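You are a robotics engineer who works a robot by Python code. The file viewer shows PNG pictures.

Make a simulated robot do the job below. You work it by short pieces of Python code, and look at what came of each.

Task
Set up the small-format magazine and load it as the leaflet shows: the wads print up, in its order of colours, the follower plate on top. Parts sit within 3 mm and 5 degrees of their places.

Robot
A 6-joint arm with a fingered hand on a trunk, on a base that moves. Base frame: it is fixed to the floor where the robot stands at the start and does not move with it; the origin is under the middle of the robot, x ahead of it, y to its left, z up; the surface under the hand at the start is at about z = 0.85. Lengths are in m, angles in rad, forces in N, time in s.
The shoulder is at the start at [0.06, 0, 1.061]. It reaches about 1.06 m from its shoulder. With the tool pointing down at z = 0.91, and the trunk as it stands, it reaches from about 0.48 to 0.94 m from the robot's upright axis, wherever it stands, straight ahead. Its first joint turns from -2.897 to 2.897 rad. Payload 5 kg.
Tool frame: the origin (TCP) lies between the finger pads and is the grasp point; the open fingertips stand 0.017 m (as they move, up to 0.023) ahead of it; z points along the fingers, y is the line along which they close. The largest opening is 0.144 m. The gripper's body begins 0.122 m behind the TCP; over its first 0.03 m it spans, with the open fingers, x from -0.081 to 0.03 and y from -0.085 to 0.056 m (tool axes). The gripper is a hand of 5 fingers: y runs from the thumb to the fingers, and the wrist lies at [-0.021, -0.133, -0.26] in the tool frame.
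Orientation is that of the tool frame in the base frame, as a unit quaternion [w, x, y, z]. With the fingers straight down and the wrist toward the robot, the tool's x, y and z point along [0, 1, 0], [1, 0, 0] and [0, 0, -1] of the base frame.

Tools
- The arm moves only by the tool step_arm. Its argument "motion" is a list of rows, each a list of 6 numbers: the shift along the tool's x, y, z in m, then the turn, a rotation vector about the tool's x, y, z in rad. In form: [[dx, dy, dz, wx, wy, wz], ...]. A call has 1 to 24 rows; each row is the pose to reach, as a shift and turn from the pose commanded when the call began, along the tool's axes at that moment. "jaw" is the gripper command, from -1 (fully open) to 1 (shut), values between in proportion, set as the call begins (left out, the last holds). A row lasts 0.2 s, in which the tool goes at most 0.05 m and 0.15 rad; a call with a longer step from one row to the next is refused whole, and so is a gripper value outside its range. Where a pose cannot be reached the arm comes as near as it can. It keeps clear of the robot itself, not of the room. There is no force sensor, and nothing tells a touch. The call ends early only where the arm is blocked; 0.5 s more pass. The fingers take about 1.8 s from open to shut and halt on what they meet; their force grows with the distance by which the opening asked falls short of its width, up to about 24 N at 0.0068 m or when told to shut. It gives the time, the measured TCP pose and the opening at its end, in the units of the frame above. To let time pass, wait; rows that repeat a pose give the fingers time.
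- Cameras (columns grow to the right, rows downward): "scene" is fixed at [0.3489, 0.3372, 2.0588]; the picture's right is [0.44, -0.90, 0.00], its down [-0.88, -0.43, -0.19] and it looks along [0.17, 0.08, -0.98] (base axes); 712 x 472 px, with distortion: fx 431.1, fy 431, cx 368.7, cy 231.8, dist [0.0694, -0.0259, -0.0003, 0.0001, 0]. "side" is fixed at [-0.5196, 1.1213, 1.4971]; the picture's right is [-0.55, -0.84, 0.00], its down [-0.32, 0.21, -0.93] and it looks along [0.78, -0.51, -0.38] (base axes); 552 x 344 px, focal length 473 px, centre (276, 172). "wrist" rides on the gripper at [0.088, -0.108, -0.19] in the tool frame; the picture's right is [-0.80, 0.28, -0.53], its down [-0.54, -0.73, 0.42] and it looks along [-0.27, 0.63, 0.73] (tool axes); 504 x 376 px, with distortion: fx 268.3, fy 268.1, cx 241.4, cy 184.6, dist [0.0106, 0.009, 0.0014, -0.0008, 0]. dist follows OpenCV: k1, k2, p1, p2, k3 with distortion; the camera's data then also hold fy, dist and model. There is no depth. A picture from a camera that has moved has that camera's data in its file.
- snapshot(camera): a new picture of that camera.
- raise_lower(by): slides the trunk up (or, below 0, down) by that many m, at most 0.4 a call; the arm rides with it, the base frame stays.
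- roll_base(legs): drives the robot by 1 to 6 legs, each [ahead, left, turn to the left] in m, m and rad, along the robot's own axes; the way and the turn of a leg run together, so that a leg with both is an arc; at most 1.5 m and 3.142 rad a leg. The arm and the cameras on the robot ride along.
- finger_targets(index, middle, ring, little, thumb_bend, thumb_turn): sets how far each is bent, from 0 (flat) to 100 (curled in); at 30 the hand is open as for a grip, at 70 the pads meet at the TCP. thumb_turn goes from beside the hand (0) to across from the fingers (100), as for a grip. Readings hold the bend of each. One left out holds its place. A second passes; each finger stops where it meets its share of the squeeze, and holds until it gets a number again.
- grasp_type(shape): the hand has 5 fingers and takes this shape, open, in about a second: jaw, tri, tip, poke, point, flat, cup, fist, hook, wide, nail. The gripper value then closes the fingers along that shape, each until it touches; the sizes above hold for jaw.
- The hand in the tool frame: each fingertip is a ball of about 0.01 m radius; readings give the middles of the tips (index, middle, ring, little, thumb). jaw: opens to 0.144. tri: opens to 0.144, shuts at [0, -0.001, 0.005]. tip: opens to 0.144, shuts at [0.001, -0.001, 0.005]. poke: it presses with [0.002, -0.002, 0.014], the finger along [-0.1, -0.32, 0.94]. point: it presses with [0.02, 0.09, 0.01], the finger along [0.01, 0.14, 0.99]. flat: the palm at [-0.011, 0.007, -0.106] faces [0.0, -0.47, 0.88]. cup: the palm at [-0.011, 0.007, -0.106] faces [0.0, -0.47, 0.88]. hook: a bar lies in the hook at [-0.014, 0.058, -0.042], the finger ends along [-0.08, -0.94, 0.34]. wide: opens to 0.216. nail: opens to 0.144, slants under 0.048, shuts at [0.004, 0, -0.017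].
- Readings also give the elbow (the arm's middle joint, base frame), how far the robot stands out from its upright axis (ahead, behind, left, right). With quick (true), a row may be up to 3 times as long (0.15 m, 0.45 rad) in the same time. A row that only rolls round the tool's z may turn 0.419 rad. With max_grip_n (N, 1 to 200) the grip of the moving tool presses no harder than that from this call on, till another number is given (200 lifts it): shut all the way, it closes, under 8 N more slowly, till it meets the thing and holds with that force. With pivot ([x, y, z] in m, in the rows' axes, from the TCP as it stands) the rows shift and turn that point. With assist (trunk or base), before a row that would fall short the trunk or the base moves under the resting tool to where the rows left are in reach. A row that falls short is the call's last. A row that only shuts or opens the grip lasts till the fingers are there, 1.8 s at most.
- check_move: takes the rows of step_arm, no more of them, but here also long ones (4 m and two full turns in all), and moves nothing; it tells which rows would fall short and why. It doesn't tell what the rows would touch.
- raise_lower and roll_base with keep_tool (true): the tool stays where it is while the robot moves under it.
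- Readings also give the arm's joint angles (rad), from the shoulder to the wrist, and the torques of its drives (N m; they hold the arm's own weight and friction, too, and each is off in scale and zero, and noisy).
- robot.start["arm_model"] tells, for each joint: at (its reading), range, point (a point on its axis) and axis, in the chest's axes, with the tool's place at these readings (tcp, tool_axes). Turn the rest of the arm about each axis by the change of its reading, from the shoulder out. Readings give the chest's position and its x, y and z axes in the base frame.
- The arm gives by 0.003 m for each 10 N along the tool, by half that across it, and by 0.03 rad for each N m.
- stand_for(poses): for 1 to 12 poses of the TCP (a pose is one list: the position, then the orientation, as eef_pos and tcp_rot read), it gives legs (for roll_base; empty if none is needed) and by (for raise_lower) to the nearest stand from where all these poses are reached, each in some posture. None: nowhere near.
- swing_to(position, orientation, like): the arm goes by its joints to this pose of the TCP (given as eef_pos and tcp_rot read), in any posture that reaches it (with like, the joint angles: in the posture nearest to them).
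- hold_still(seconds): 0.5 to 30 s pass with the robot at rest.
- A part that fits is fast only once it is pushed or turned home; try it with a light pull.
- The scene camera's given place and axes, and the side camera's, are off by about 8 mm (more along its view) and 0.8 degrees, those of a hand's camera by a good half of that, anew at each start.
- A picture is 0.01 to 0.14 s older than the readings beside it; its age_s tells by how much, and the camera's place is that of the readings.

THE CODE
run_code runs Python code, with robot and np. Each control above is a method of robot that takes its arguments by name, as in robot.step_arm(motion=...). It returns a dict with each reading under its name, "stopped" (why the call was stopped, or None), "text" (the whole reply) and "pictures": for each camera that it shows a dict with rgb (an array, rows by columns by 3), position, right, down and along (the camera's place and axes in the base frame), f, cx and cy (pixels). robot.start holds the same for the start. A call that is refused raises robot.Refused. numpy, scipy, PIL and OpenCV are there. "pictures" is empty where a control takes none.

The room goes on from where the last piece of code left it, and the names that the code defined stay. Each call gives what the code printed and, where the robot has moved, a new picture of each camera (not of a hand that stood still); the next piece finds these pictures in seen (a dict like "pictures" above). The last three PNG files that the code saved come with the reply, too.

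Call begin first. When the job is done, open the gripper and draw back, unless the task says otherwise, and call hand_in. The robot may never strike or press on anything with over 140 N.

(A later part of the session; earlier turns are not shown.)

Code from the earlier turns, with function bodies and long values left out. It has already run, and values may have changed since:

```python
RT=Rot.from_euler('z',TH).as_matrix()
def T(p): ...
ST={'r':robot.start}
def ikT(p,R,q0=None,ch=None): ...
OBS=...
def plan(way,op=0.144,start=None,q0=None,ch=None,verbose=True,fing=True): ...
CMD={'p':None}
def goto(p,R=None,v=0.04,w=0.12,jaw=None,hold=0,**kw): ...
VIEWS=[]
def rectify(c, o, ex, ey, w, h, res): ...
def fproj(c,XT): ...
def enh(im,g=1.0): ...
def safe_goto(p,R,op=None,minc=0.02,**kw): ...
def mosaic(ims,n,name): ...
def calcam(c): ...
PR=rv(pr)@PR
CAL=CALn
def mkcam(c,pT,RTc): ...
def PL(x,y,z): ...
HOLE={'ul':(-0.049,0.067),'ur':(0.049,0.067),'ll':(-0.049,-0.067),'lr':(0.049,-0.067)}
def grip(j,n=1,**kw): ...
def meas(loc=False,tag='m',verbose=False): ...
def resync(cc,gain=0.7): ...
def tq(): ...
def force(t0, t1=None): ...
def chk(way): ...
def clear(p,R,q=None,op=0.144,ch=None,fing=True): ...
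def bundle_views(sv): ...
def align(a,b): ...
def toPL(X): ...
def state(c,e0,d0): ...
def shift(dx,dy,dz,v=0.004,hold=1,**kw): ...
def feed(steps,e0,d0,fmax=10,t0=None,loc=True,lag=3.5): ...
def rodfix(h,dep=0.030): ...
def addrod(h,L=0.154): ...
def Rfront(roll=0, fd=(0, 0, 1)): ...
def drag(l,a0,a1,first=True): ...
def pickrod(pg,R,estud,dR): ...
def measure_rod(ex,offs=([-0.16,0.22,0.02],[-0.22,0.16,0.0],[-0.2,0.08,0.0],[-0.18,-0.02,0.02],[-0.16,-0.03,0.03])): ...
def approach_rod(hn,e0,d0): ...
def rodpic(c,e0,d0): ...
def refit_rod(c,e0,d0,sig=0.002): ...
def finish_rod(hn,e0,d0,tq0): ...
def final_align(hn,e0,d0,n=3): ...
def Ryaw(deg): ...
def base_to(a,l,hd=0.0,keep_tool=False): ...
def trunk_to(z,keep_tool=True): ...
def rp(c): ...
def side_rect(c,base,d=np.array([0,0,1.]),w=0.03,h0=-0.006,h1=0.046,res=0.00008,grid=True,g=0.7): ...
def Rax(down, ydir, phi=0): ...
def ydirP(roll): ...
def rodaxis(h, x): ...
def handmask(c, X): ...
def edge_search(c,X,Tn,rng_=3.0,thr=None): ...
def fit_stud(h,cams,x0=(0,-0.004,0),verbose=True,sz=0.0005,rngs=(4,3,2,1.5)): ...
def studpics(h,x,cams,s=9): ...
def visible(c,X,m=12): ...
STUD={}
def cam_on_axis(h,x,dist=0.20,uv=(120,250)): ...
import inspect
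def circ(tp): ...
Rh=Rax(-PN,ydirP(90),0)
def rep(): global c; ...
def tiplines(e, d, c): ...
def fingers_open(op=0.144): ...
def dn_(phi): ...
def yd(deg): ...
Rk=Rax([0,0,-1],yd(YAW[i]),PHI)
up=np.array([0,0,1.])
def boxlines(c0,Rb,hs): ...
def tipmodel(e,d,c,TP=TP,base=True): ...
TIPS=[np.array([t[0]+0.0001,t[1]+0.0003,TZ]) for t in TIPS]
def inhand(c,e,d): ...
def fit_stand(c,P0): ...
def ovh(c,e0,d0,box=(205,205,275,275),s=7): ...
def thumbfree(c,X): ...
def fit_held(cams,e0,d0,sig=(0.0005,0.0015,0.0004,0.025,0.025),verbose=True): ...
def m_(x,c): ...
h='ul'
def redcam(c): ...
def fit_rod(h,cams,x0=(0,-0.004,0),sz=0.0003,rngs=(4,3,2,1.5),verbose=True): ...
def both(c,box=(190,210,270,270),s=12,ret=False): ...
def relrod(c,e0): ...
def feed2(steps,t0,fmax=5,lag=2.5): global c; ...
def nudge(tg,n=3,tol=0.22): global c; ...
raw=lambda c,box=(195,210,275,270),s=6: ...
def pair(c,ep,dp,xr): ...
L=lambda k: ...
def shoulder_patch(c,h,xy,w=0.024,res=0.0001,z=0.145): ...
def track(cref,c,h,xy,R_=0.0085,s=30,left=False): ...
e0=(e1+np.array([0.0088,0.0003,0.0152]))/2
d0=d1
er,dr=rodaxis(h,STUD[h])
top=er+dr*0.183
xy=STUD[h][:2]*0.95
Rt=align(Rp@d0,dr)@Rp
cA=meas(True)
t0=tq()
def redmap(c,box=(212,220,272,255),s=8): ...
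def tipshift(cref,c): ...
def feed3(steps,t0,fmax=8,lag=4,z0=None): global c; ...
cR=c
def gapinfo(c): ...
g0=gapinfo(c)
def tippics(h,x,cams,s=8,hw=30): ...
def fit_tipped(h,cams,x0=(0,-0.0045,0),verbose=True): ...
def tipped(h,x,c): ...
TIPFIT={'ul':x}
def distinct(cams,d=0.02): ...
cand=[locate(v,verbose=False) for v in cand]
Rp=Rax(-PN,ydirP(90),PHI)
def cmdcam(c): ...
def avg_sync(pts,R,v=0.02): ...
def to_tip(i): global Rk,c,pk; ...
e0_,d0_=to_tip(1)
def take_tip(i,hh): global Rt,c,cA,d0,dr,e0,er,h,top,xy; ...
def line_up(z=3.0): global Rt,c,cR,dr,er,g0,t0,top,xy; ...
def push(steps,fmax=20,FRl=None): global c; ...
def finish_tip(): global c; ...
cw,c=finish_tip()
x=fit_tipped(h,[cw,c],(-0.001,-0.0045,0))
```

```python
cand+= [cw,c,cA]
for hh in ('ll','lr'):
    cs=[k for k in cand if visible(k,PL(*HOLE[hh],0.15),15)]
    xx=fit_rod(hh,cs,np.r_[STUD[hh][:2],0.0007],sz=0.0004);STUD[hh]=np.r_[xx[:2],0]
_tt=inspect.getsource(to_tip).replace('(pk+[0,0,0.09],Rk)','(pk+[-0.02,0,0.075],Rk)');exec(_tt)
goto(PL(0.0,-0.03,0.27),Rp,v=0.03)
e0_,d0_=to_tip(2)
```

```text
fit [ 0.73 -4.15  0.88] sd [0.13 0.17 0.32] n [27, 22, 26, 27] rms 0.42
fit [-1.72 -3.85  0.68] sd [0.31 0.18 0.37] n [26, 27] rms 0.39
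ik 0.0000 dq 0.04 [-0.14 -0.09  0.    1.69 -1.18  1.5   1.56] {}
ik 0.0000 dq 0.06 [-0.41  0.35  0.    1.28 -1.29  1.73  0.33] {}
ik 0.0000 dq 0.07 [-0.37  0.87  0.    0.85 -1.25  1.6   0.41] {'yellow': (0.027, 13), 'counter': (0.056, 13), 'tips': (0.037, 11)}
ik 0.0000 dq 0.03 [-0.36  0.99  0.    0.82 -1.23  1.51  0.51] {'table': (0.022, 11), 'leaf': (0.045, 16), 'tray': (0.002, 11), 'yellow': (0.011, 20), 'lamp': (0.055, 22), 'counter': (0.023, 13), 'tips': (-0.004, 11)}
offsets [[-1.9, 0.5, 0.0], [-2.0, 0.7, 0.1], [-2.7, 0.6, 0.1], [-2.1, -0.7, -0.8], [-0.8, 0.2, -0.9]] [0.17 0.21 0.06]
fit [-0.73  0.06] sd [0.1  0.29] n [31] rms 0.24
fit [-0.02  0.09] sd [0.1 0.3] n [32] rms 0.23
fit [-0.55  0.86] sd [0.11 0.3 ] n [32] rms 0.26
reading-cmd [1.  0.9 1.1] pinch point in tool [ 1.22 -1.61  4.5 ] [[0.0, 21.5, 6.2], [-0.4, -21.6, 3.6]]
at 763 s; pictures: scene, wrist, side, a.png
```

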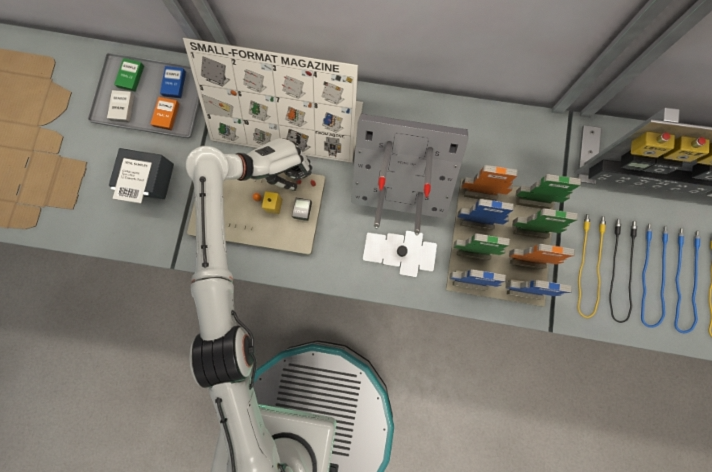

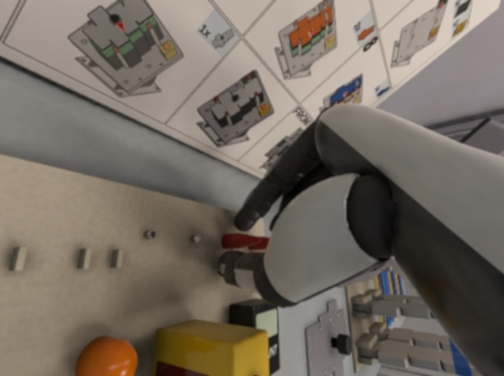

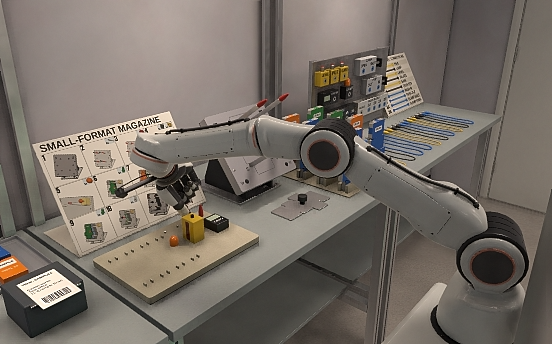

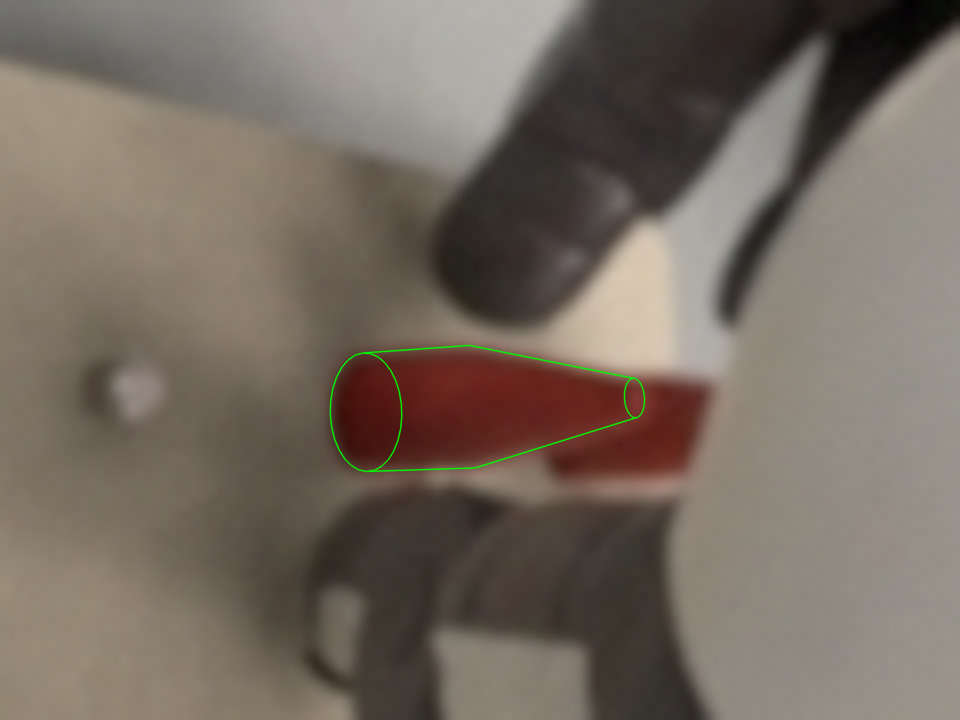

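```python
for hh in ('lr','ll'):
    p=PL(HOLE[hh][0],HOLE[hh][1]-0.004,0.143)-Rp@e0_;q,e_=ikT(p,Rp,np.array([0.2,0.1,0,1.79,-1.04,0.91,1.75]));print(hh,np.round(q,2),{k:v for k,v in clear(p,Rp,q,0.027).items() if v[0]<0.08})
take_tip(2,'lr')
```

```text
lr [ 0.21  0.12  0.    1.76 -1.02  0.96  1.67] {'rack': (0.076, 14), 'rod_lr': (0.004, 13), 'rod_ll': (0.047, 20)}
ll [ 0.01  0.09  0.    1.8  -1.12  1.12  1.8 ] {'rod_lr': (0.044, 14), 'rod_ll': (0.004, 13)}
0.0067 [[6.0, 13.5, 5.6], [0.1, -14.7, 4.0]]
ik 0.0000 dq 0.04 [-0.36  0.8   0.    0.87 -1.26  1.64  0.35] {'yellow': (0.03, 20), 'counter': (0.052, 13), 'tips': (0.027, 11)}
ik 0.0000 dq 0.05 [-0.4   0.34  0.    1.16 -1.33  1.84  0.18] {}
ik 0.0000 dq 0.06 [-0.14 -0.11  0.    1.64 -1.19  1.57  1.49] {}
ik 0.0000 dq 0.06 [ 0.24 -0.11  0.    1.89 -0.99  1.01  1.57] {}
fit [ 0.43  0.11 -0.35  2.49 45.78] sd [ 0.36  0.28  0.33 15.16 13.05] n [22, 22] rms 0.18
fit [ 0.03 -0.04 -0.02 -2.81  3.29] sd [ 0.29  0.24  0.26 13.99 12.17] n [22, 22] rms 0.13
[ 6.5 -1.6 15.8] [ 7.1 -2.2 16. ] [25.   2.8] 0.0064
fit [-0.85 -4.56  0.7 ] sd [0.18 0.22 0.01] n [26, 26] rms 0.38
at 779 s; pictures: scene, wrist, side, a.png
```

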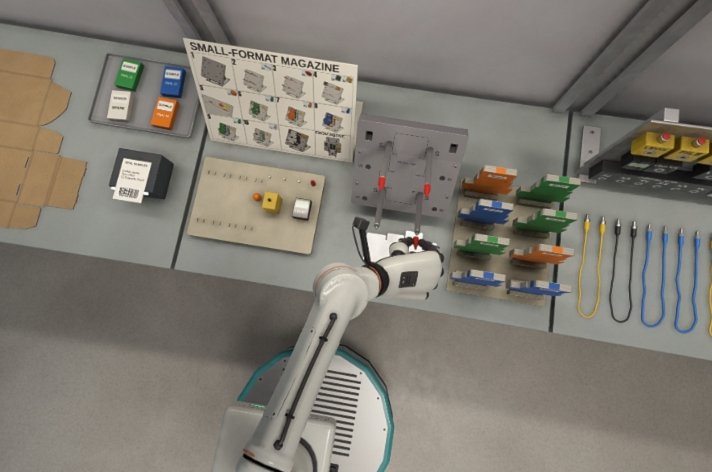

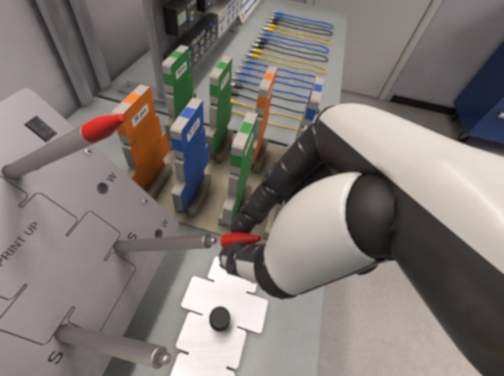

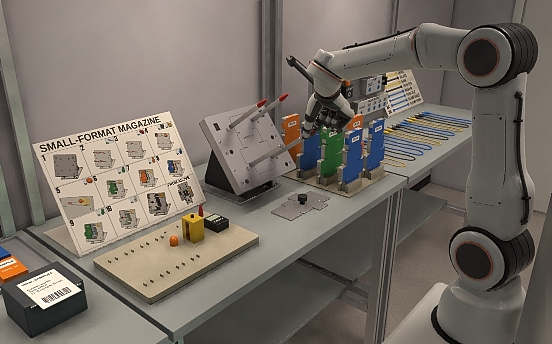

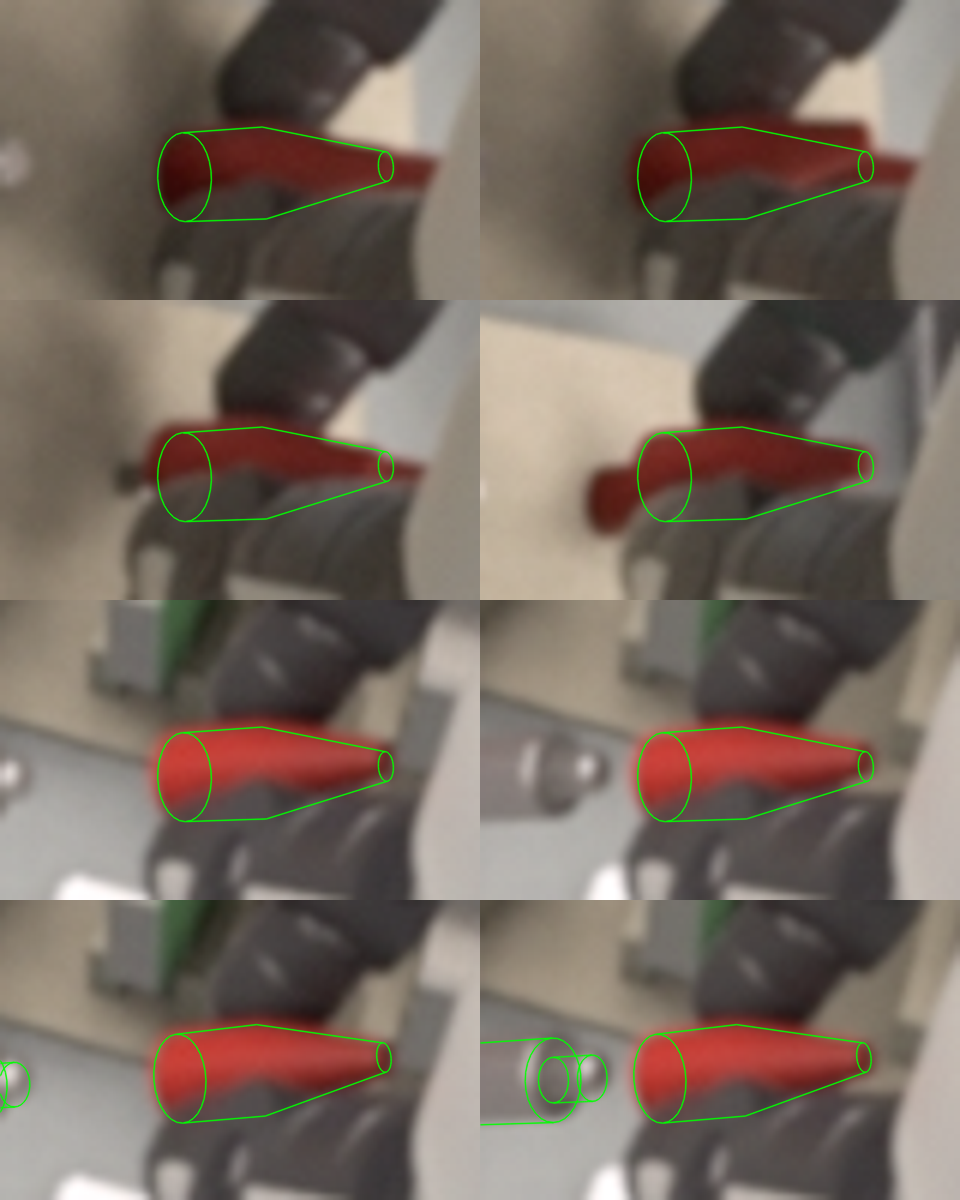

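```python
STUD['lr']=np.array([-0.0012,-0.0042,0])
line_up();out=push([1.5,1.5,1,1,1.5,1.5,2,2,2,2,2],fmax=15)
```

```text
at [0.17 0.25 2.52] 2
tilt err [-0.1  0.3] [260.1 238.5 220.1 211.2 240.6  48.9]
cmd 0.9 [0.1 0.5 1.4] F [-0.4  0.3  0.9] depth -1.4 [ 0.   0.2 -0.2] 47.8 0.0064 [ 0.  -0.1]
cmd -0.6 [0.1 0.7 0.6] F [-0.2  0.7  1. ] depth -0.7 [ 0.1  0.2 -0.2] 47.1 0.0064 [0.  0.1]
cmd -1.6 [-0.   0.8  0.1] F [-0.3  0.5  2.3] depth -0.2 [ 0.1  0.1 -0.1] 46.6 0.0064 [-0.1  0.3]
cmd -2.6 [-0.2  0.7 -0.7] F [0.2 0.7 0.7] depth 0.2 [ 0.5 -1.5  0.3] 46.4 0.0064 [-0.3  0.3]
cmd -4.1 [-0.3  0.2 -1.4] F [-0.9  0.8  4.2] depth 0.3 [ 1.  -1.5  0.4] 46.1 0.0063 [-0.1 -0.3]
cmd -5.6 [ 0.3  0.7 -2.8] F [-0.8  0.4  5.2] depth 1.3 [ 1.4 -2.3  0.4] 45.2 0.006 [0.  0.1]
cmd -7.6 [ 0.   0.3 -3.8] F [1.2 1.2 5.7] depth 1.7 [ 1.9 -2.1  0.5] 48.5 0.006 [-0.2  0. ]
cmd -9.6 [ 0.1  0.5 -5.8] F [-0.3  0.5  7.4] depth 4.6 [ 1.1 -1.9  0.4] 43.0 0.006 [-0.2  0.7]
cmd -11.6 [ 0.   0.2 -7.9] F [1.5 1.5 7. ] depth 6.4 [ 1.4 -1.9  1.8] 41.0 0.006 [ 0.4 -0.4]
cmd -13.6 [-0.1  0.8 -8.1] F [ 1.   0.3 10.7] depth 6.4 [ 1.5 -1.8  2. ] 46.4 0.006 [ 0.5 -0.3]
cmd -15.6 [ 0.7  1.1 -8.6] F [ 1.9  0.1 16.6] depth 6.4 [ 2.  -1.8  2.4] 40.9 0.006 [1.1 0.2]
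at 790 s; pictures: scene, wrist, side, a.png
```

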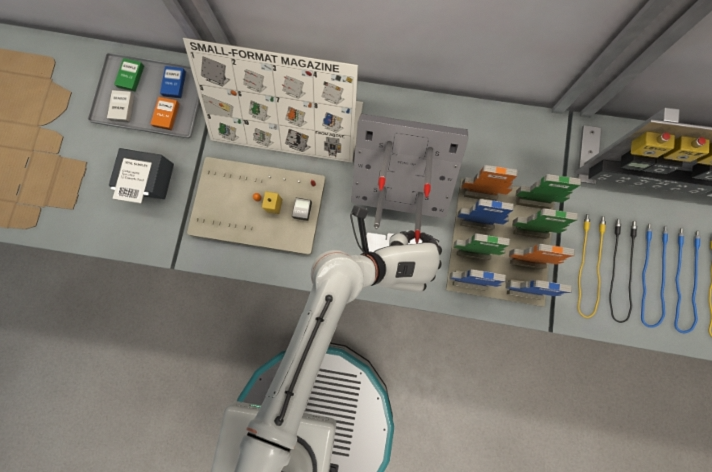

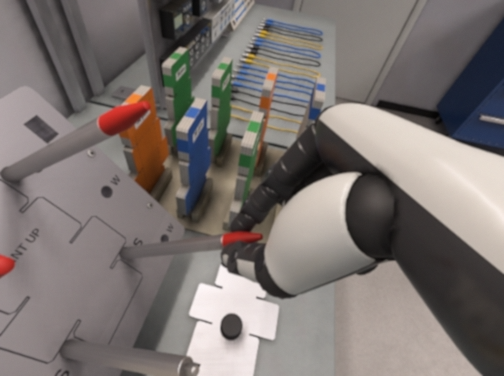

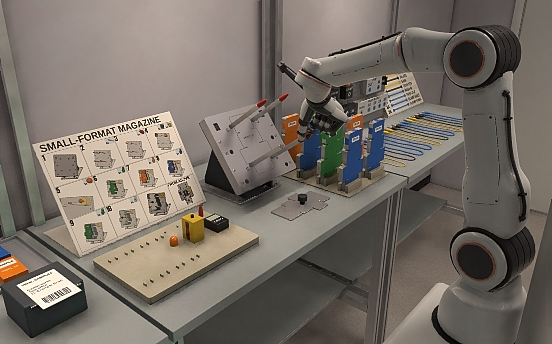

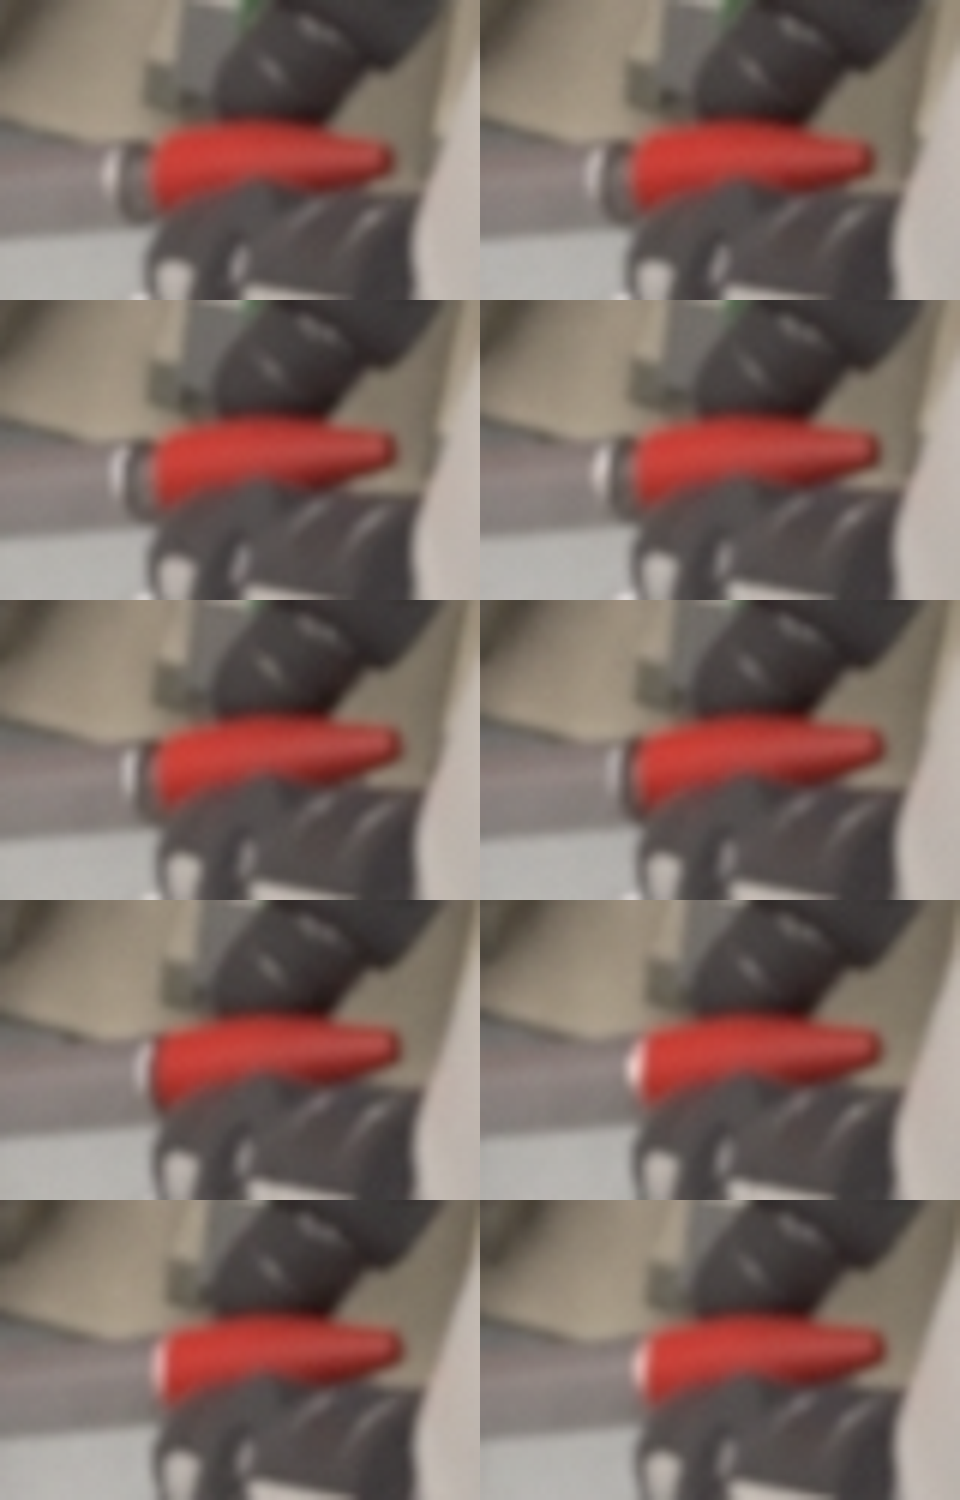

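```python
_ft=inspect.getsource(finish_tip).replace("    push([1.5,1.5],fmax=15)\n","").replace("'lr':(0.06,-0.16)","'lr':(0.04,-0.15)");exec(_ft)
cw,c=finish_tip()
x=fit_tipped(h,[cw,c],(-0.001,-0.0045,0));TIPFIT[h]=x
mosaic(tippics(h,x,[cw,c]),2,'b.png')
cand+=[cw,c,cA]
hh='ll';cs=[k for k in cand if visible(k,PL(*HOLE[hh],0.15),15)]
xx=fit_rod(hh,cs,np.r_[STUD[hh][:2],0.0007],sz=0.0004);STUD[hh]=np.r_[xx[:2],0]
safe_goto(PL(0.0,-0.05,0.28),Rp,op=0.027,v=0.03)
e0_,d0_=to_tip(3)
```

```text
[ 0.2  0.8 -8. ] [1.  0.9 4.9]
locate n=17 dp [-0.87  0.26 -0.2 ] dr [0.   0.04 0.05] rms 0.11
fit [-0.27 -4.62  0.6  19.08  7.74] sd [ 0.2   0.15  0.33 10.38  9.66] n [41, 45] rms 0.27
fit [ 0.85 -4.12  0.92] sd [0.07 0.11 0.21] n [27, 22, 27, 27, 27, 27, 26] rms 0.48
Traceback (most recent call last):
  File "code136", line 9, in <module>
    safe_goto(PL(0.0,-0.05,0.28),Rp,op=0.027,v=0.03)
    ~~~~~~~~~^^^^^^^^^^^^^^^^^^^^^^^^^^^^^^^^^^^^^^^
  File "code13", line 6, in safe_goto
    if e>1e-3 or np.abs(qn-q).max()>0.5: raise RuntimeError('ik %.4f %s %s'%(e,q,qn))
                                         ^^^^^^^^^^^^^^^^^^^^^^^^^^^^^^^^^^^^^^^^^^^^
RuntimeError: ik 0.0000 [ 0.314 -0.323  0.     2.445 -1.662  0.442  2.798] [ 0.2601 -0.3164  0.      2.314  -1.2573  0.5808  2.2756]
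at 796 s; pictures: scene, wrist, side, b.png
```

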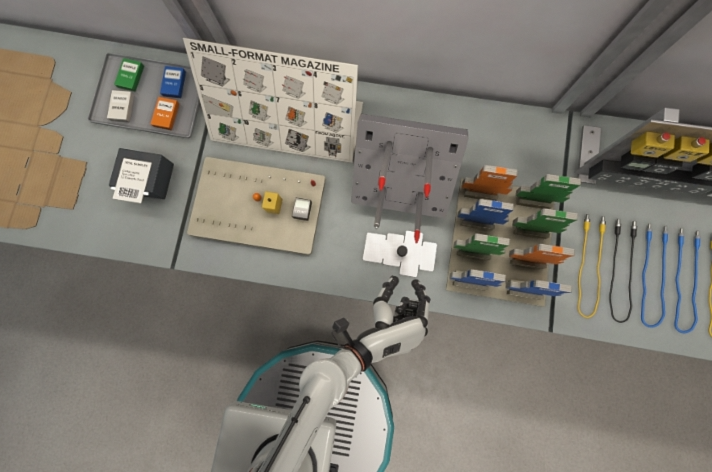

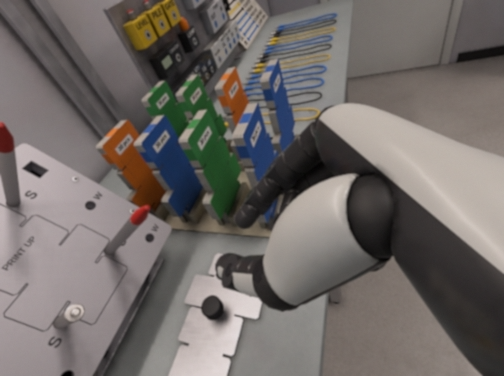

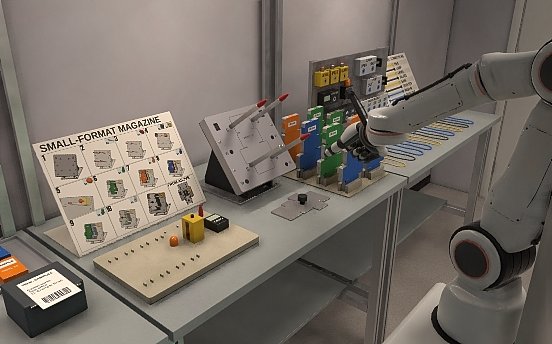

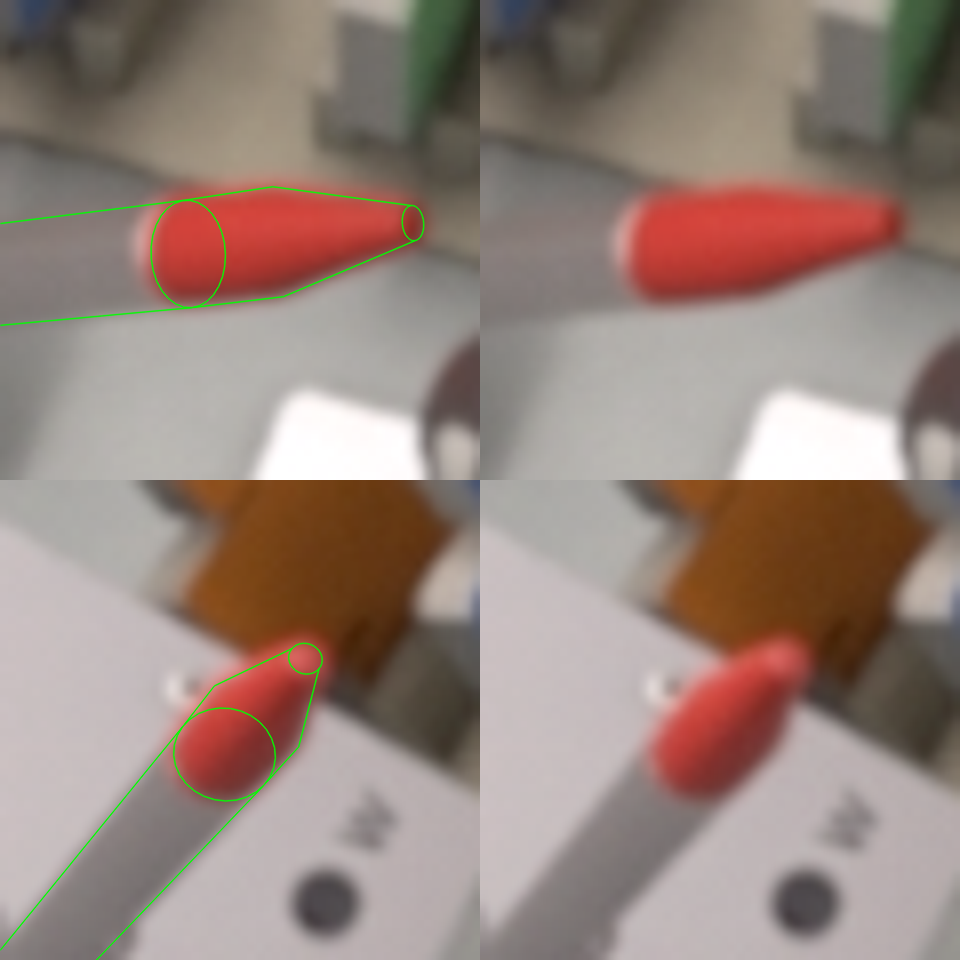

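```python
way=[(PL(0.0,-0.05,0.28),Rp)];plan(way,op=0.027);print(chk(way))
goto(*way[0],v=0.01,w=0.03)
e0_,d0_=to_tip(3)
```

```text
ik 0.0000 dq 0.29 [ 0.13 -0.15  0.    1.84 -1.03  1.21  1.51] {}
every row is in reach
fingertips at the last pose, as now bent (base frame): [[0.467, 0.318, 1.15], [0.416, 0.332, 1.211], [0.39, 0.33, 1.21], [0.371, 0.326, 1.21], [0.452, 0.364, 1.152]]
ik 0.0000 dq 0.05 [-0.14 -0.09  0.    1.69 -1.18  1.51  1.56] {}
ik 0.0000 dq 0.05 [-0.4   0.22  0.    1.45 -1.16  1.45  0.26] {}
ik 0.0000 dq 0.05 [-0.29  0.66  0.    1.2  -1.11  1.19  0.41] {'yellow': (0.059, 20), 'counter': (0.053, 13), 'tips': (0.037, 11)}
ik 0.0000 dq 0.03 [-0.28  0.78  0.    1.18 -1.14  1.1   0.53] {'table': (0.022, 11), 'leaf': (0.046, 16), 'tray': (0.002, 11), 'yellow': (0.026, 22), 'counter': (0.011, 20), 'tips': (-0.001, 11)}
offsets [[-1.1, 0.2, -0.0], [-1.0, 1.1, 1.4], [-0.9, 1.1, 0.4], [-1.0, -0.1, 0.3], [-0.7, -0.1, 0.9]] [-0.17  0.18  0.05]
fit [ 0.52 -0.87] sd [0.14 0.3 ] n [34] rms 0.27
fit [-0.29 -1.01] sd [0.14 0.31] n [34] rms 0.26
fit [-1.34  2.3 ] sd [0.13 0.26] n [33] rms 0.16
reading-cmd [ 0.  -1.2  1.8] pinch point in tool [ 2.5  -2.59  3.91] [[0.5, 20.7, 5.5], [0.1, -20.1, 4.5]]
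at 813 s; pictures: scene, wrist, side, a.png
```

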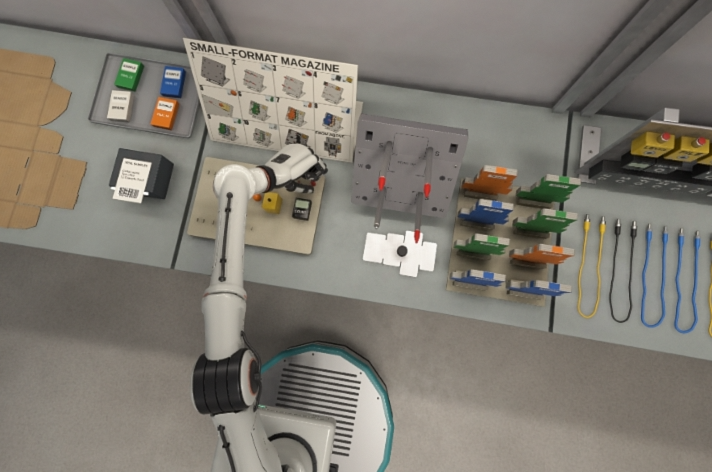

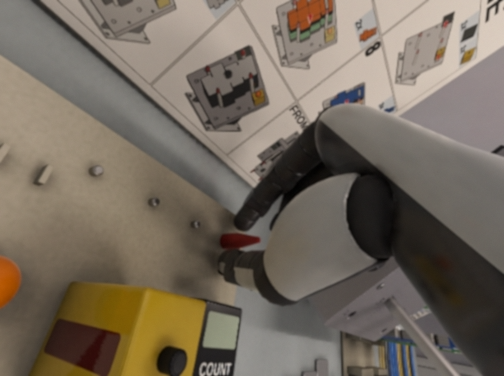

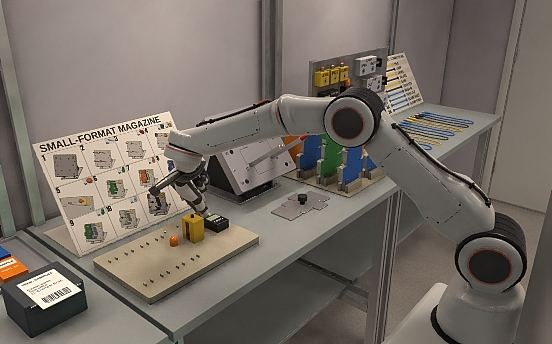

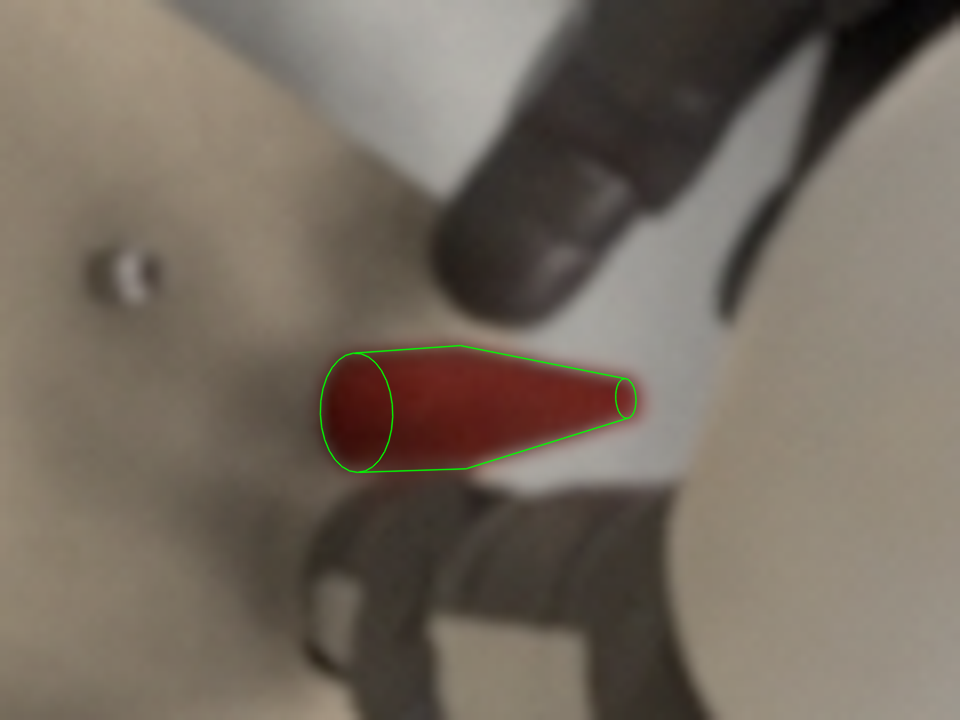

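```python
t0=tq();g1=gapinfo(c)
goto(CMD['p']+[0,0,-0.001],v=0.003,hold=1);k=meas(False);c=cmdcam(k);print(gapinfo(c)-g1,force(t0),(k['tp']-CMD['p'])*1000)
zt=k['tp'][2]*0.5+ (CMD['p'][2]+0.0018)*0.5
c=mkcam(k,np.r_[CMD['p'][:2],zt]+CMD['R']@CAL['p'],CMD['R']@CAL['R']);c['tp'],c['tR']=np.r_[CMD['p'][:2],zt],CMD['R'].copy()
e=fit_stand(c,TIPS[3]);e0_,d0_=inhand(c,e,up);print(np.round(e0_*1000,1),np.round((e0_+d0_*0.0125)*1000,1))
```

```text
[ 1.2 -1.7  1.3 -0.3  0.   1.7] [ 0.3411 -1.4235 -0.6799] [ 1.9157 -0.8325  0.8374]
fit [ 0.39 -0.06] sd [0.21 0.4 ] n [29] rms 0.30
[ 6.3 -0.3 16.3] [ 1.  -0.3  5. ]
at 814 s; pictures: scene, wrist, side
```

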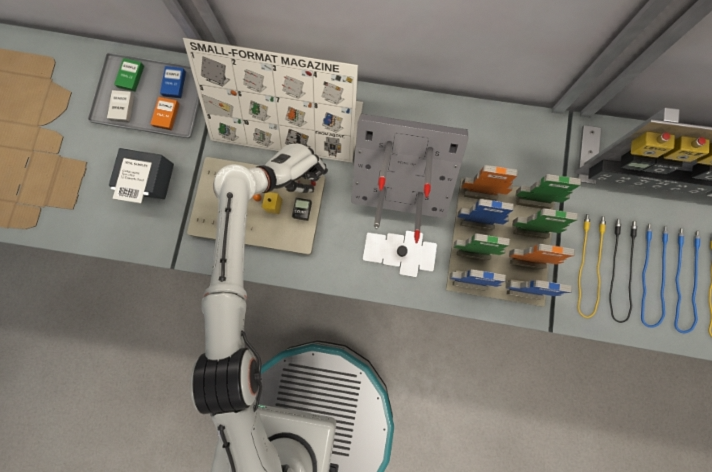

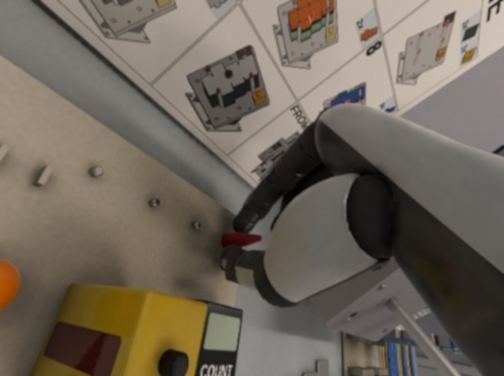

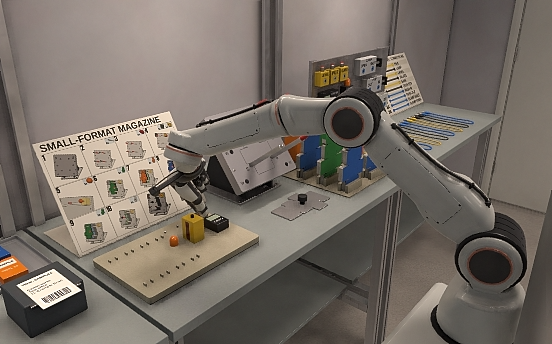

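```python
take_tip(3,'ll')
```

```text
0.0192 [[1.6, 13.5, 3.6], [-0.2, -14.5, 2.0]]
ik 0.0000 dq 0.04 [-0.28  0.59  0.    1.2  -1.1   1.24  0.34] {'counter': (0.049, 13), 'tips': (0.026, 11)}
ik 0.0000 dq 0.04 [-0.38  0.21  0.    1.34 -1.17  1.55  0.13] {}
ik 0.0000 dq 0.06 [-0.14 -0.11  0.    1.64 -1.19  1.57  1.49] {}
ik 0.0000 dq 0.07 [ 0.01 -0.15  0.    1.93 -1.1   1.19  1.7 ] {}
fit [ 0.28 -0.72 -0.31  9.71 57.46] sd [ 0.36  0.28  0.33 15.06 13.31] n [23, 23] rms 0.24
fit [ 0.05 -0.06 -0.01 -4.08  6.33] sd [ 0.28  0.24  0.26 14.02 12.47] n [23, 23] rms 0.19
[ 6.3 -0.3 16.3] [ 6.6 -1.9 16.5] [24.7  3.6] 0.0129
fit [ 0.96 -4.36  0.7 ] sd [0.17 0.22 0.01] n [27, 26] rms 0.41
at 830 s; pictures: scene, wrist, side, a.png
```

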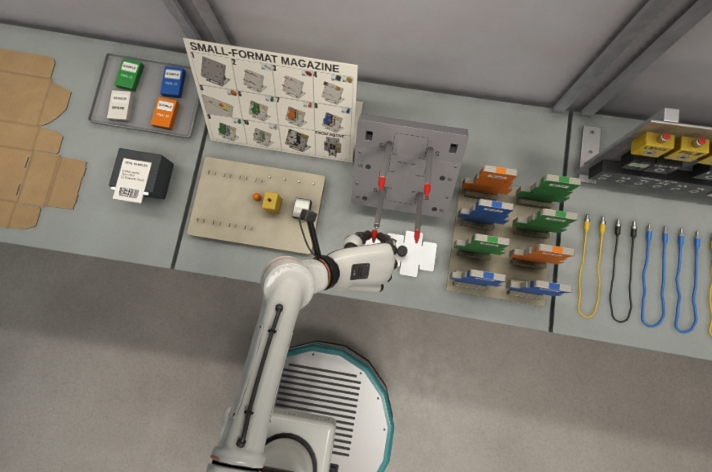

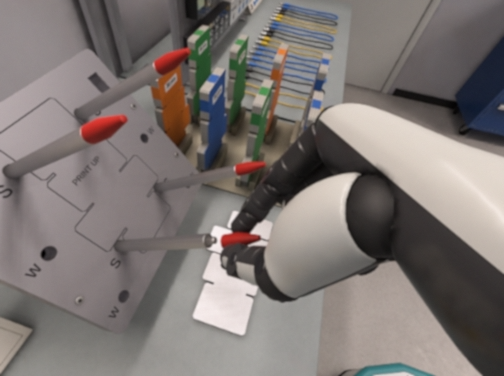

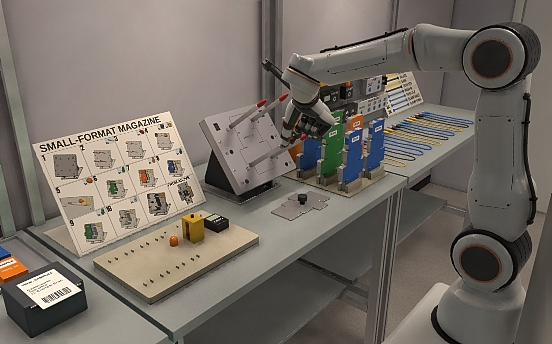

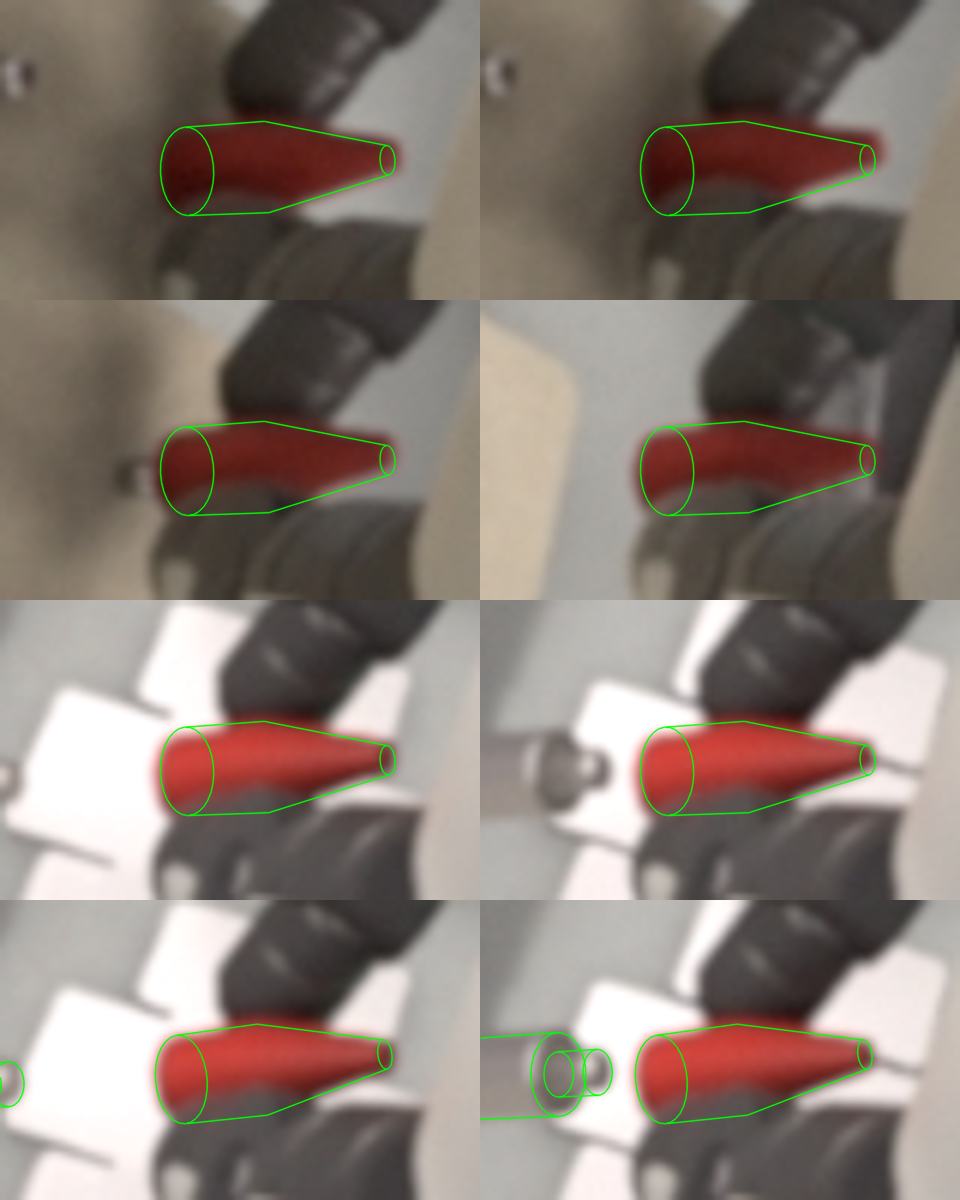

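```python
e0=e0+[0,0.0003,0]
STUD['ll']=np.array([0.0009,-0.0042,0])
line_up();out=push([1.5,1.5,1,1,1.5,1.5,2,2,2,2,2],fmax=15)
```

```text
at [0.06 0.25 3.25] 1
tilt err [-0.2  0.1] [259.5 238.  220.2 219.4 234.9  40.1]
cmd 1.9 [-0.3  0.2  1.6] F [ 0.3 -1.1  1.7] depth -1.0 [-0.5  0.6 -0.6] 39.1 0.0122 [-0.1  0.1]
cmd 0.4 [0.3 0.3 0.4] F [-1.  -0.8  1. ] depth -0.0 [-0.4  0.6 -0.4] 42.8 0.0117 [-0.4  0.4]
cmd -0.6 [ 0.   0.4 -0.1] F [ 0.1 -0.7  2.2] depth 0.6 [-0.4  0.6 -0.6] 42.4 0.0117 [-0.6  0.4]
cmd -1.6 [ 0.3  0.5 -1. ] F [ 0.1 -0.7  2.6] depth 1.3 [-0.3  0.1 -0.3] 42.2 0.0113 [-0.5  0.5]
cmd -3.1 [ 0.8  0.5 -1.8] F [-0.6 -1.1  3.9] depth 1.6 [0.1 0.  0. ] 42.4 0.0131 [-0.3  0.4]
cmd -4.6 [ 0.4  0.4 -2.6] F [0.7 0.  4.3] depth 2.0 [0.5 0.  0.3] 42.4 0.0124 [-0.5  0.4]
cmd -6.6 [ 0.4  0.9 -3.8] F [ 0.7 -0.1  5.7] depth 3.4 [ 0.3 -0.8 -0.4] 41.5 0.0129 [-0.6  1.5]
cmd -8.6 [ 0.6  0.9 -6.3] F [ 0.5 -1.2  7.2] depth 5.8 [ 0.4 -0.9  0. ] 40.8 0.0129 [-1.   1.9]
cmd -10.6 [ 0.9  0.6 -8.2] F [ 0.5 -0.   5.2] depth 7.7 [ 0.4 -0.9  1.4] 40.1 0.0129 [-3. -3.]
cmd -12.6 [ 0.8  1.3 -8.6] F [-0.7 -1.  11. ] depth 8.1 [ 0.5 -1.   1.4] 39.8 0.0132 [-2.8 -3. ]
cmd -14.6 [ 1.2  1.7 -8.9] F [-0.5  0.4 14.4] depth 8.1 [ 0.7 -1.2  1.6] 39.8 0.0133 [-2.4 -2.6]
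at 840 s; pictures: scene, wrist, side, a.png
```

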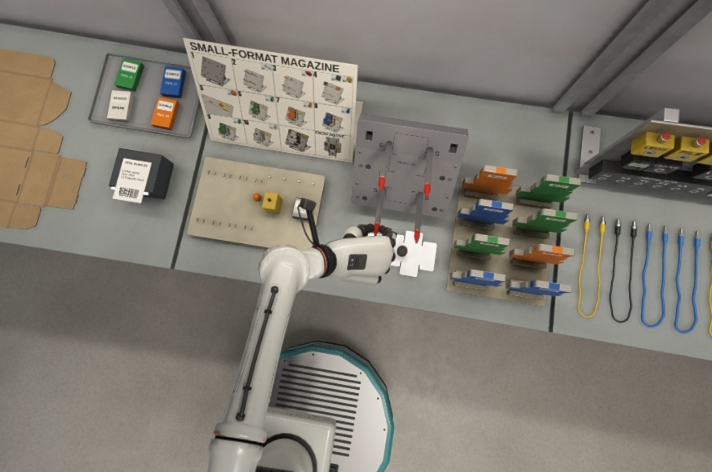

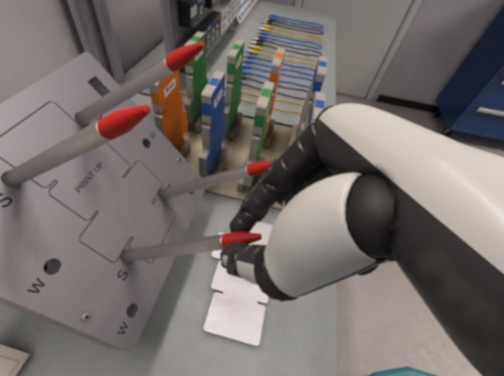

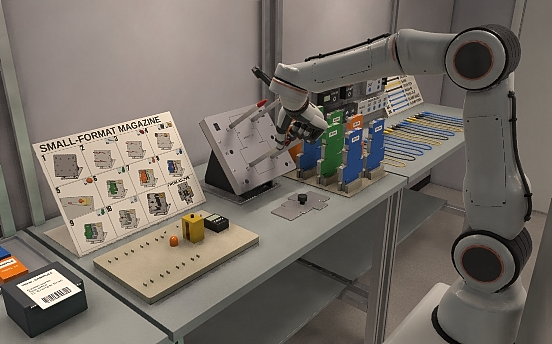

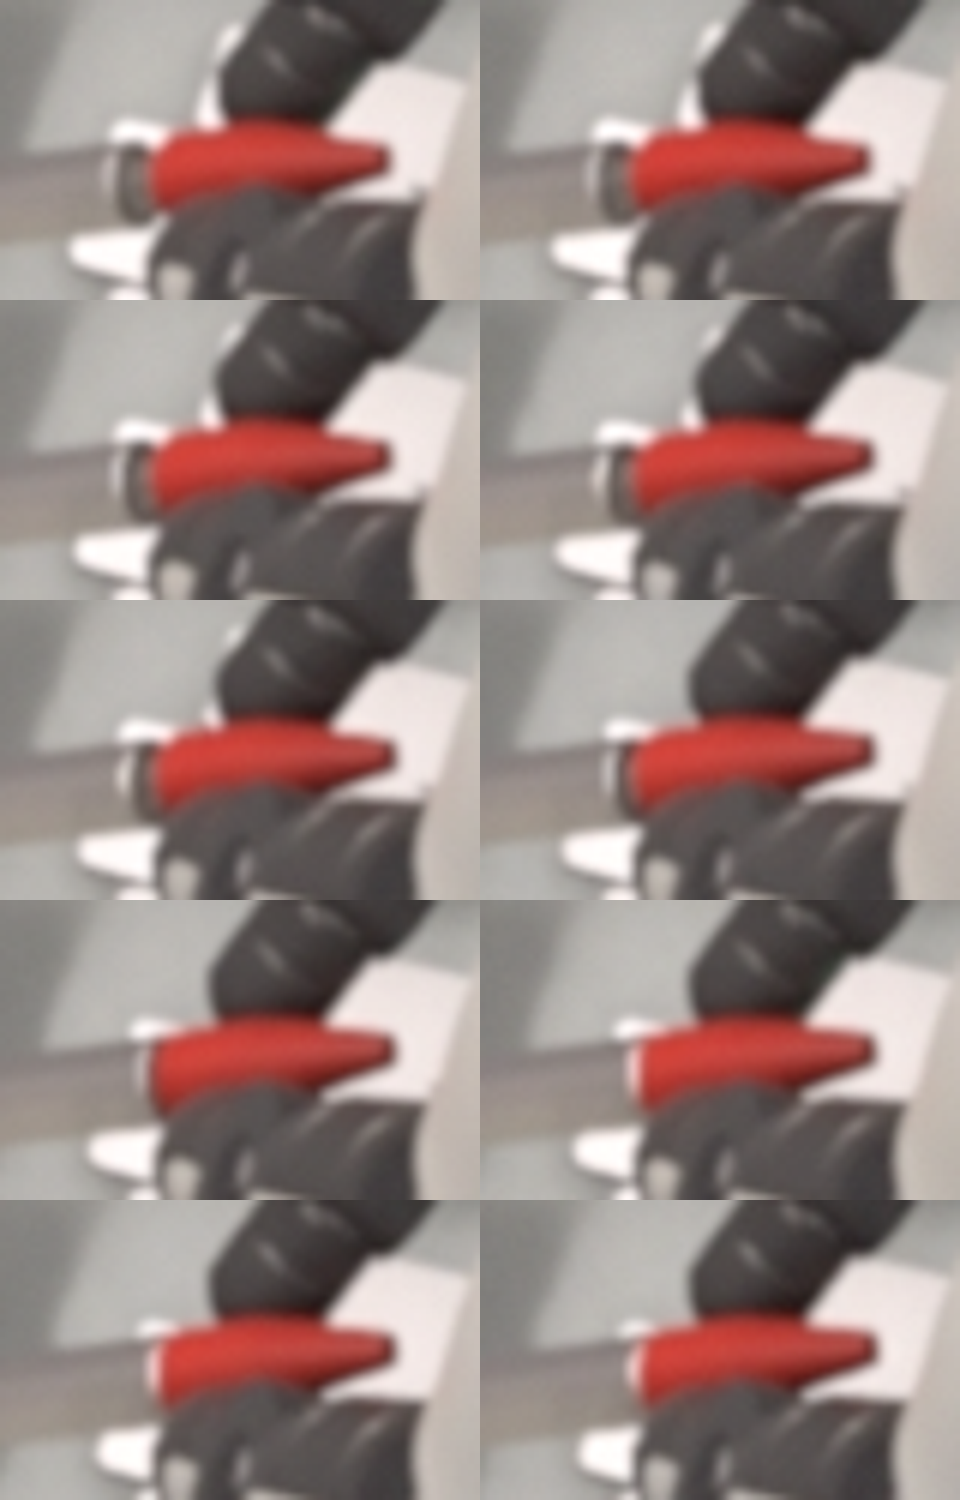

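```python
cw,c=finish_tip()
x=fit_tipped(h,[cw,c],(0.001,-0.0045,0));TIPFIT[h]=x
mosaic(tippics(h,x,[cw,c]),2,'b.png')
del OBS['tips']
# leaflet mosaic from the best views
lc,lR,lh=OBS['leaf'];ex,ey=lR[:,0],-lR[:,1]
def leaf_panel(r_,c_,n=3,res=0.00014):
    w=0.42/4;hh_=0.088;o=lc-ex*0.21+ex*w*c_-ey*0.152+ey*(0.036+0.088*r_);mid=o+ex*w/2+ey*hh_/2
    sc=[]
    for v in VIEWS:
        k=calcam(v);P_=np.array([o,o+ex*w,o+ex*w+ey*hh_,o+ey*hh_,mid]);u=fproj(k,P_)
        if (u[:,0]>2).all() and (u[:,0]<502).all() and (u[:,1]>2).all() and (u[:,1]<374).all() and handmask(k,P_).all() and ((P_-T(k['position']))@(RT.T@np.array(k['along']))>0).all():
            sc.append((min(np.linalg.norm(u[1]-u[0])/w,np.linalg.norm(u[3]-u[0])/hh_),k))
    sc.sort(key=lambda a:-a[0]);out=distinct([k for s,k in sc])[:n];print([round(s) for s,k in sc[:3]])
    return [enh(rectify(k,o,ex,ey,w,hh_,res),1.0) for k in out]
mosaic(leaf_panel(0,3,2)+leaf_panel(1,0,2),2,'a.png')
```

```text
[ 0.6  1.2 -8.4] [ 0.5 -0.6  7.6]
locate n=20 dp [-0.14 -0.51 -0.74] dr [0.05 0.04 0.01] rms 0.11
fit [ 1.07 -4.46  0.37 10.76  4.26] sd [0.18 0.15 0.35 8.22 7.77] n [42, 45] rms 0.21
[1035]
[1111, 586]
at 847 s; pictures: scene, wrist, side, b.png, a.png
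```

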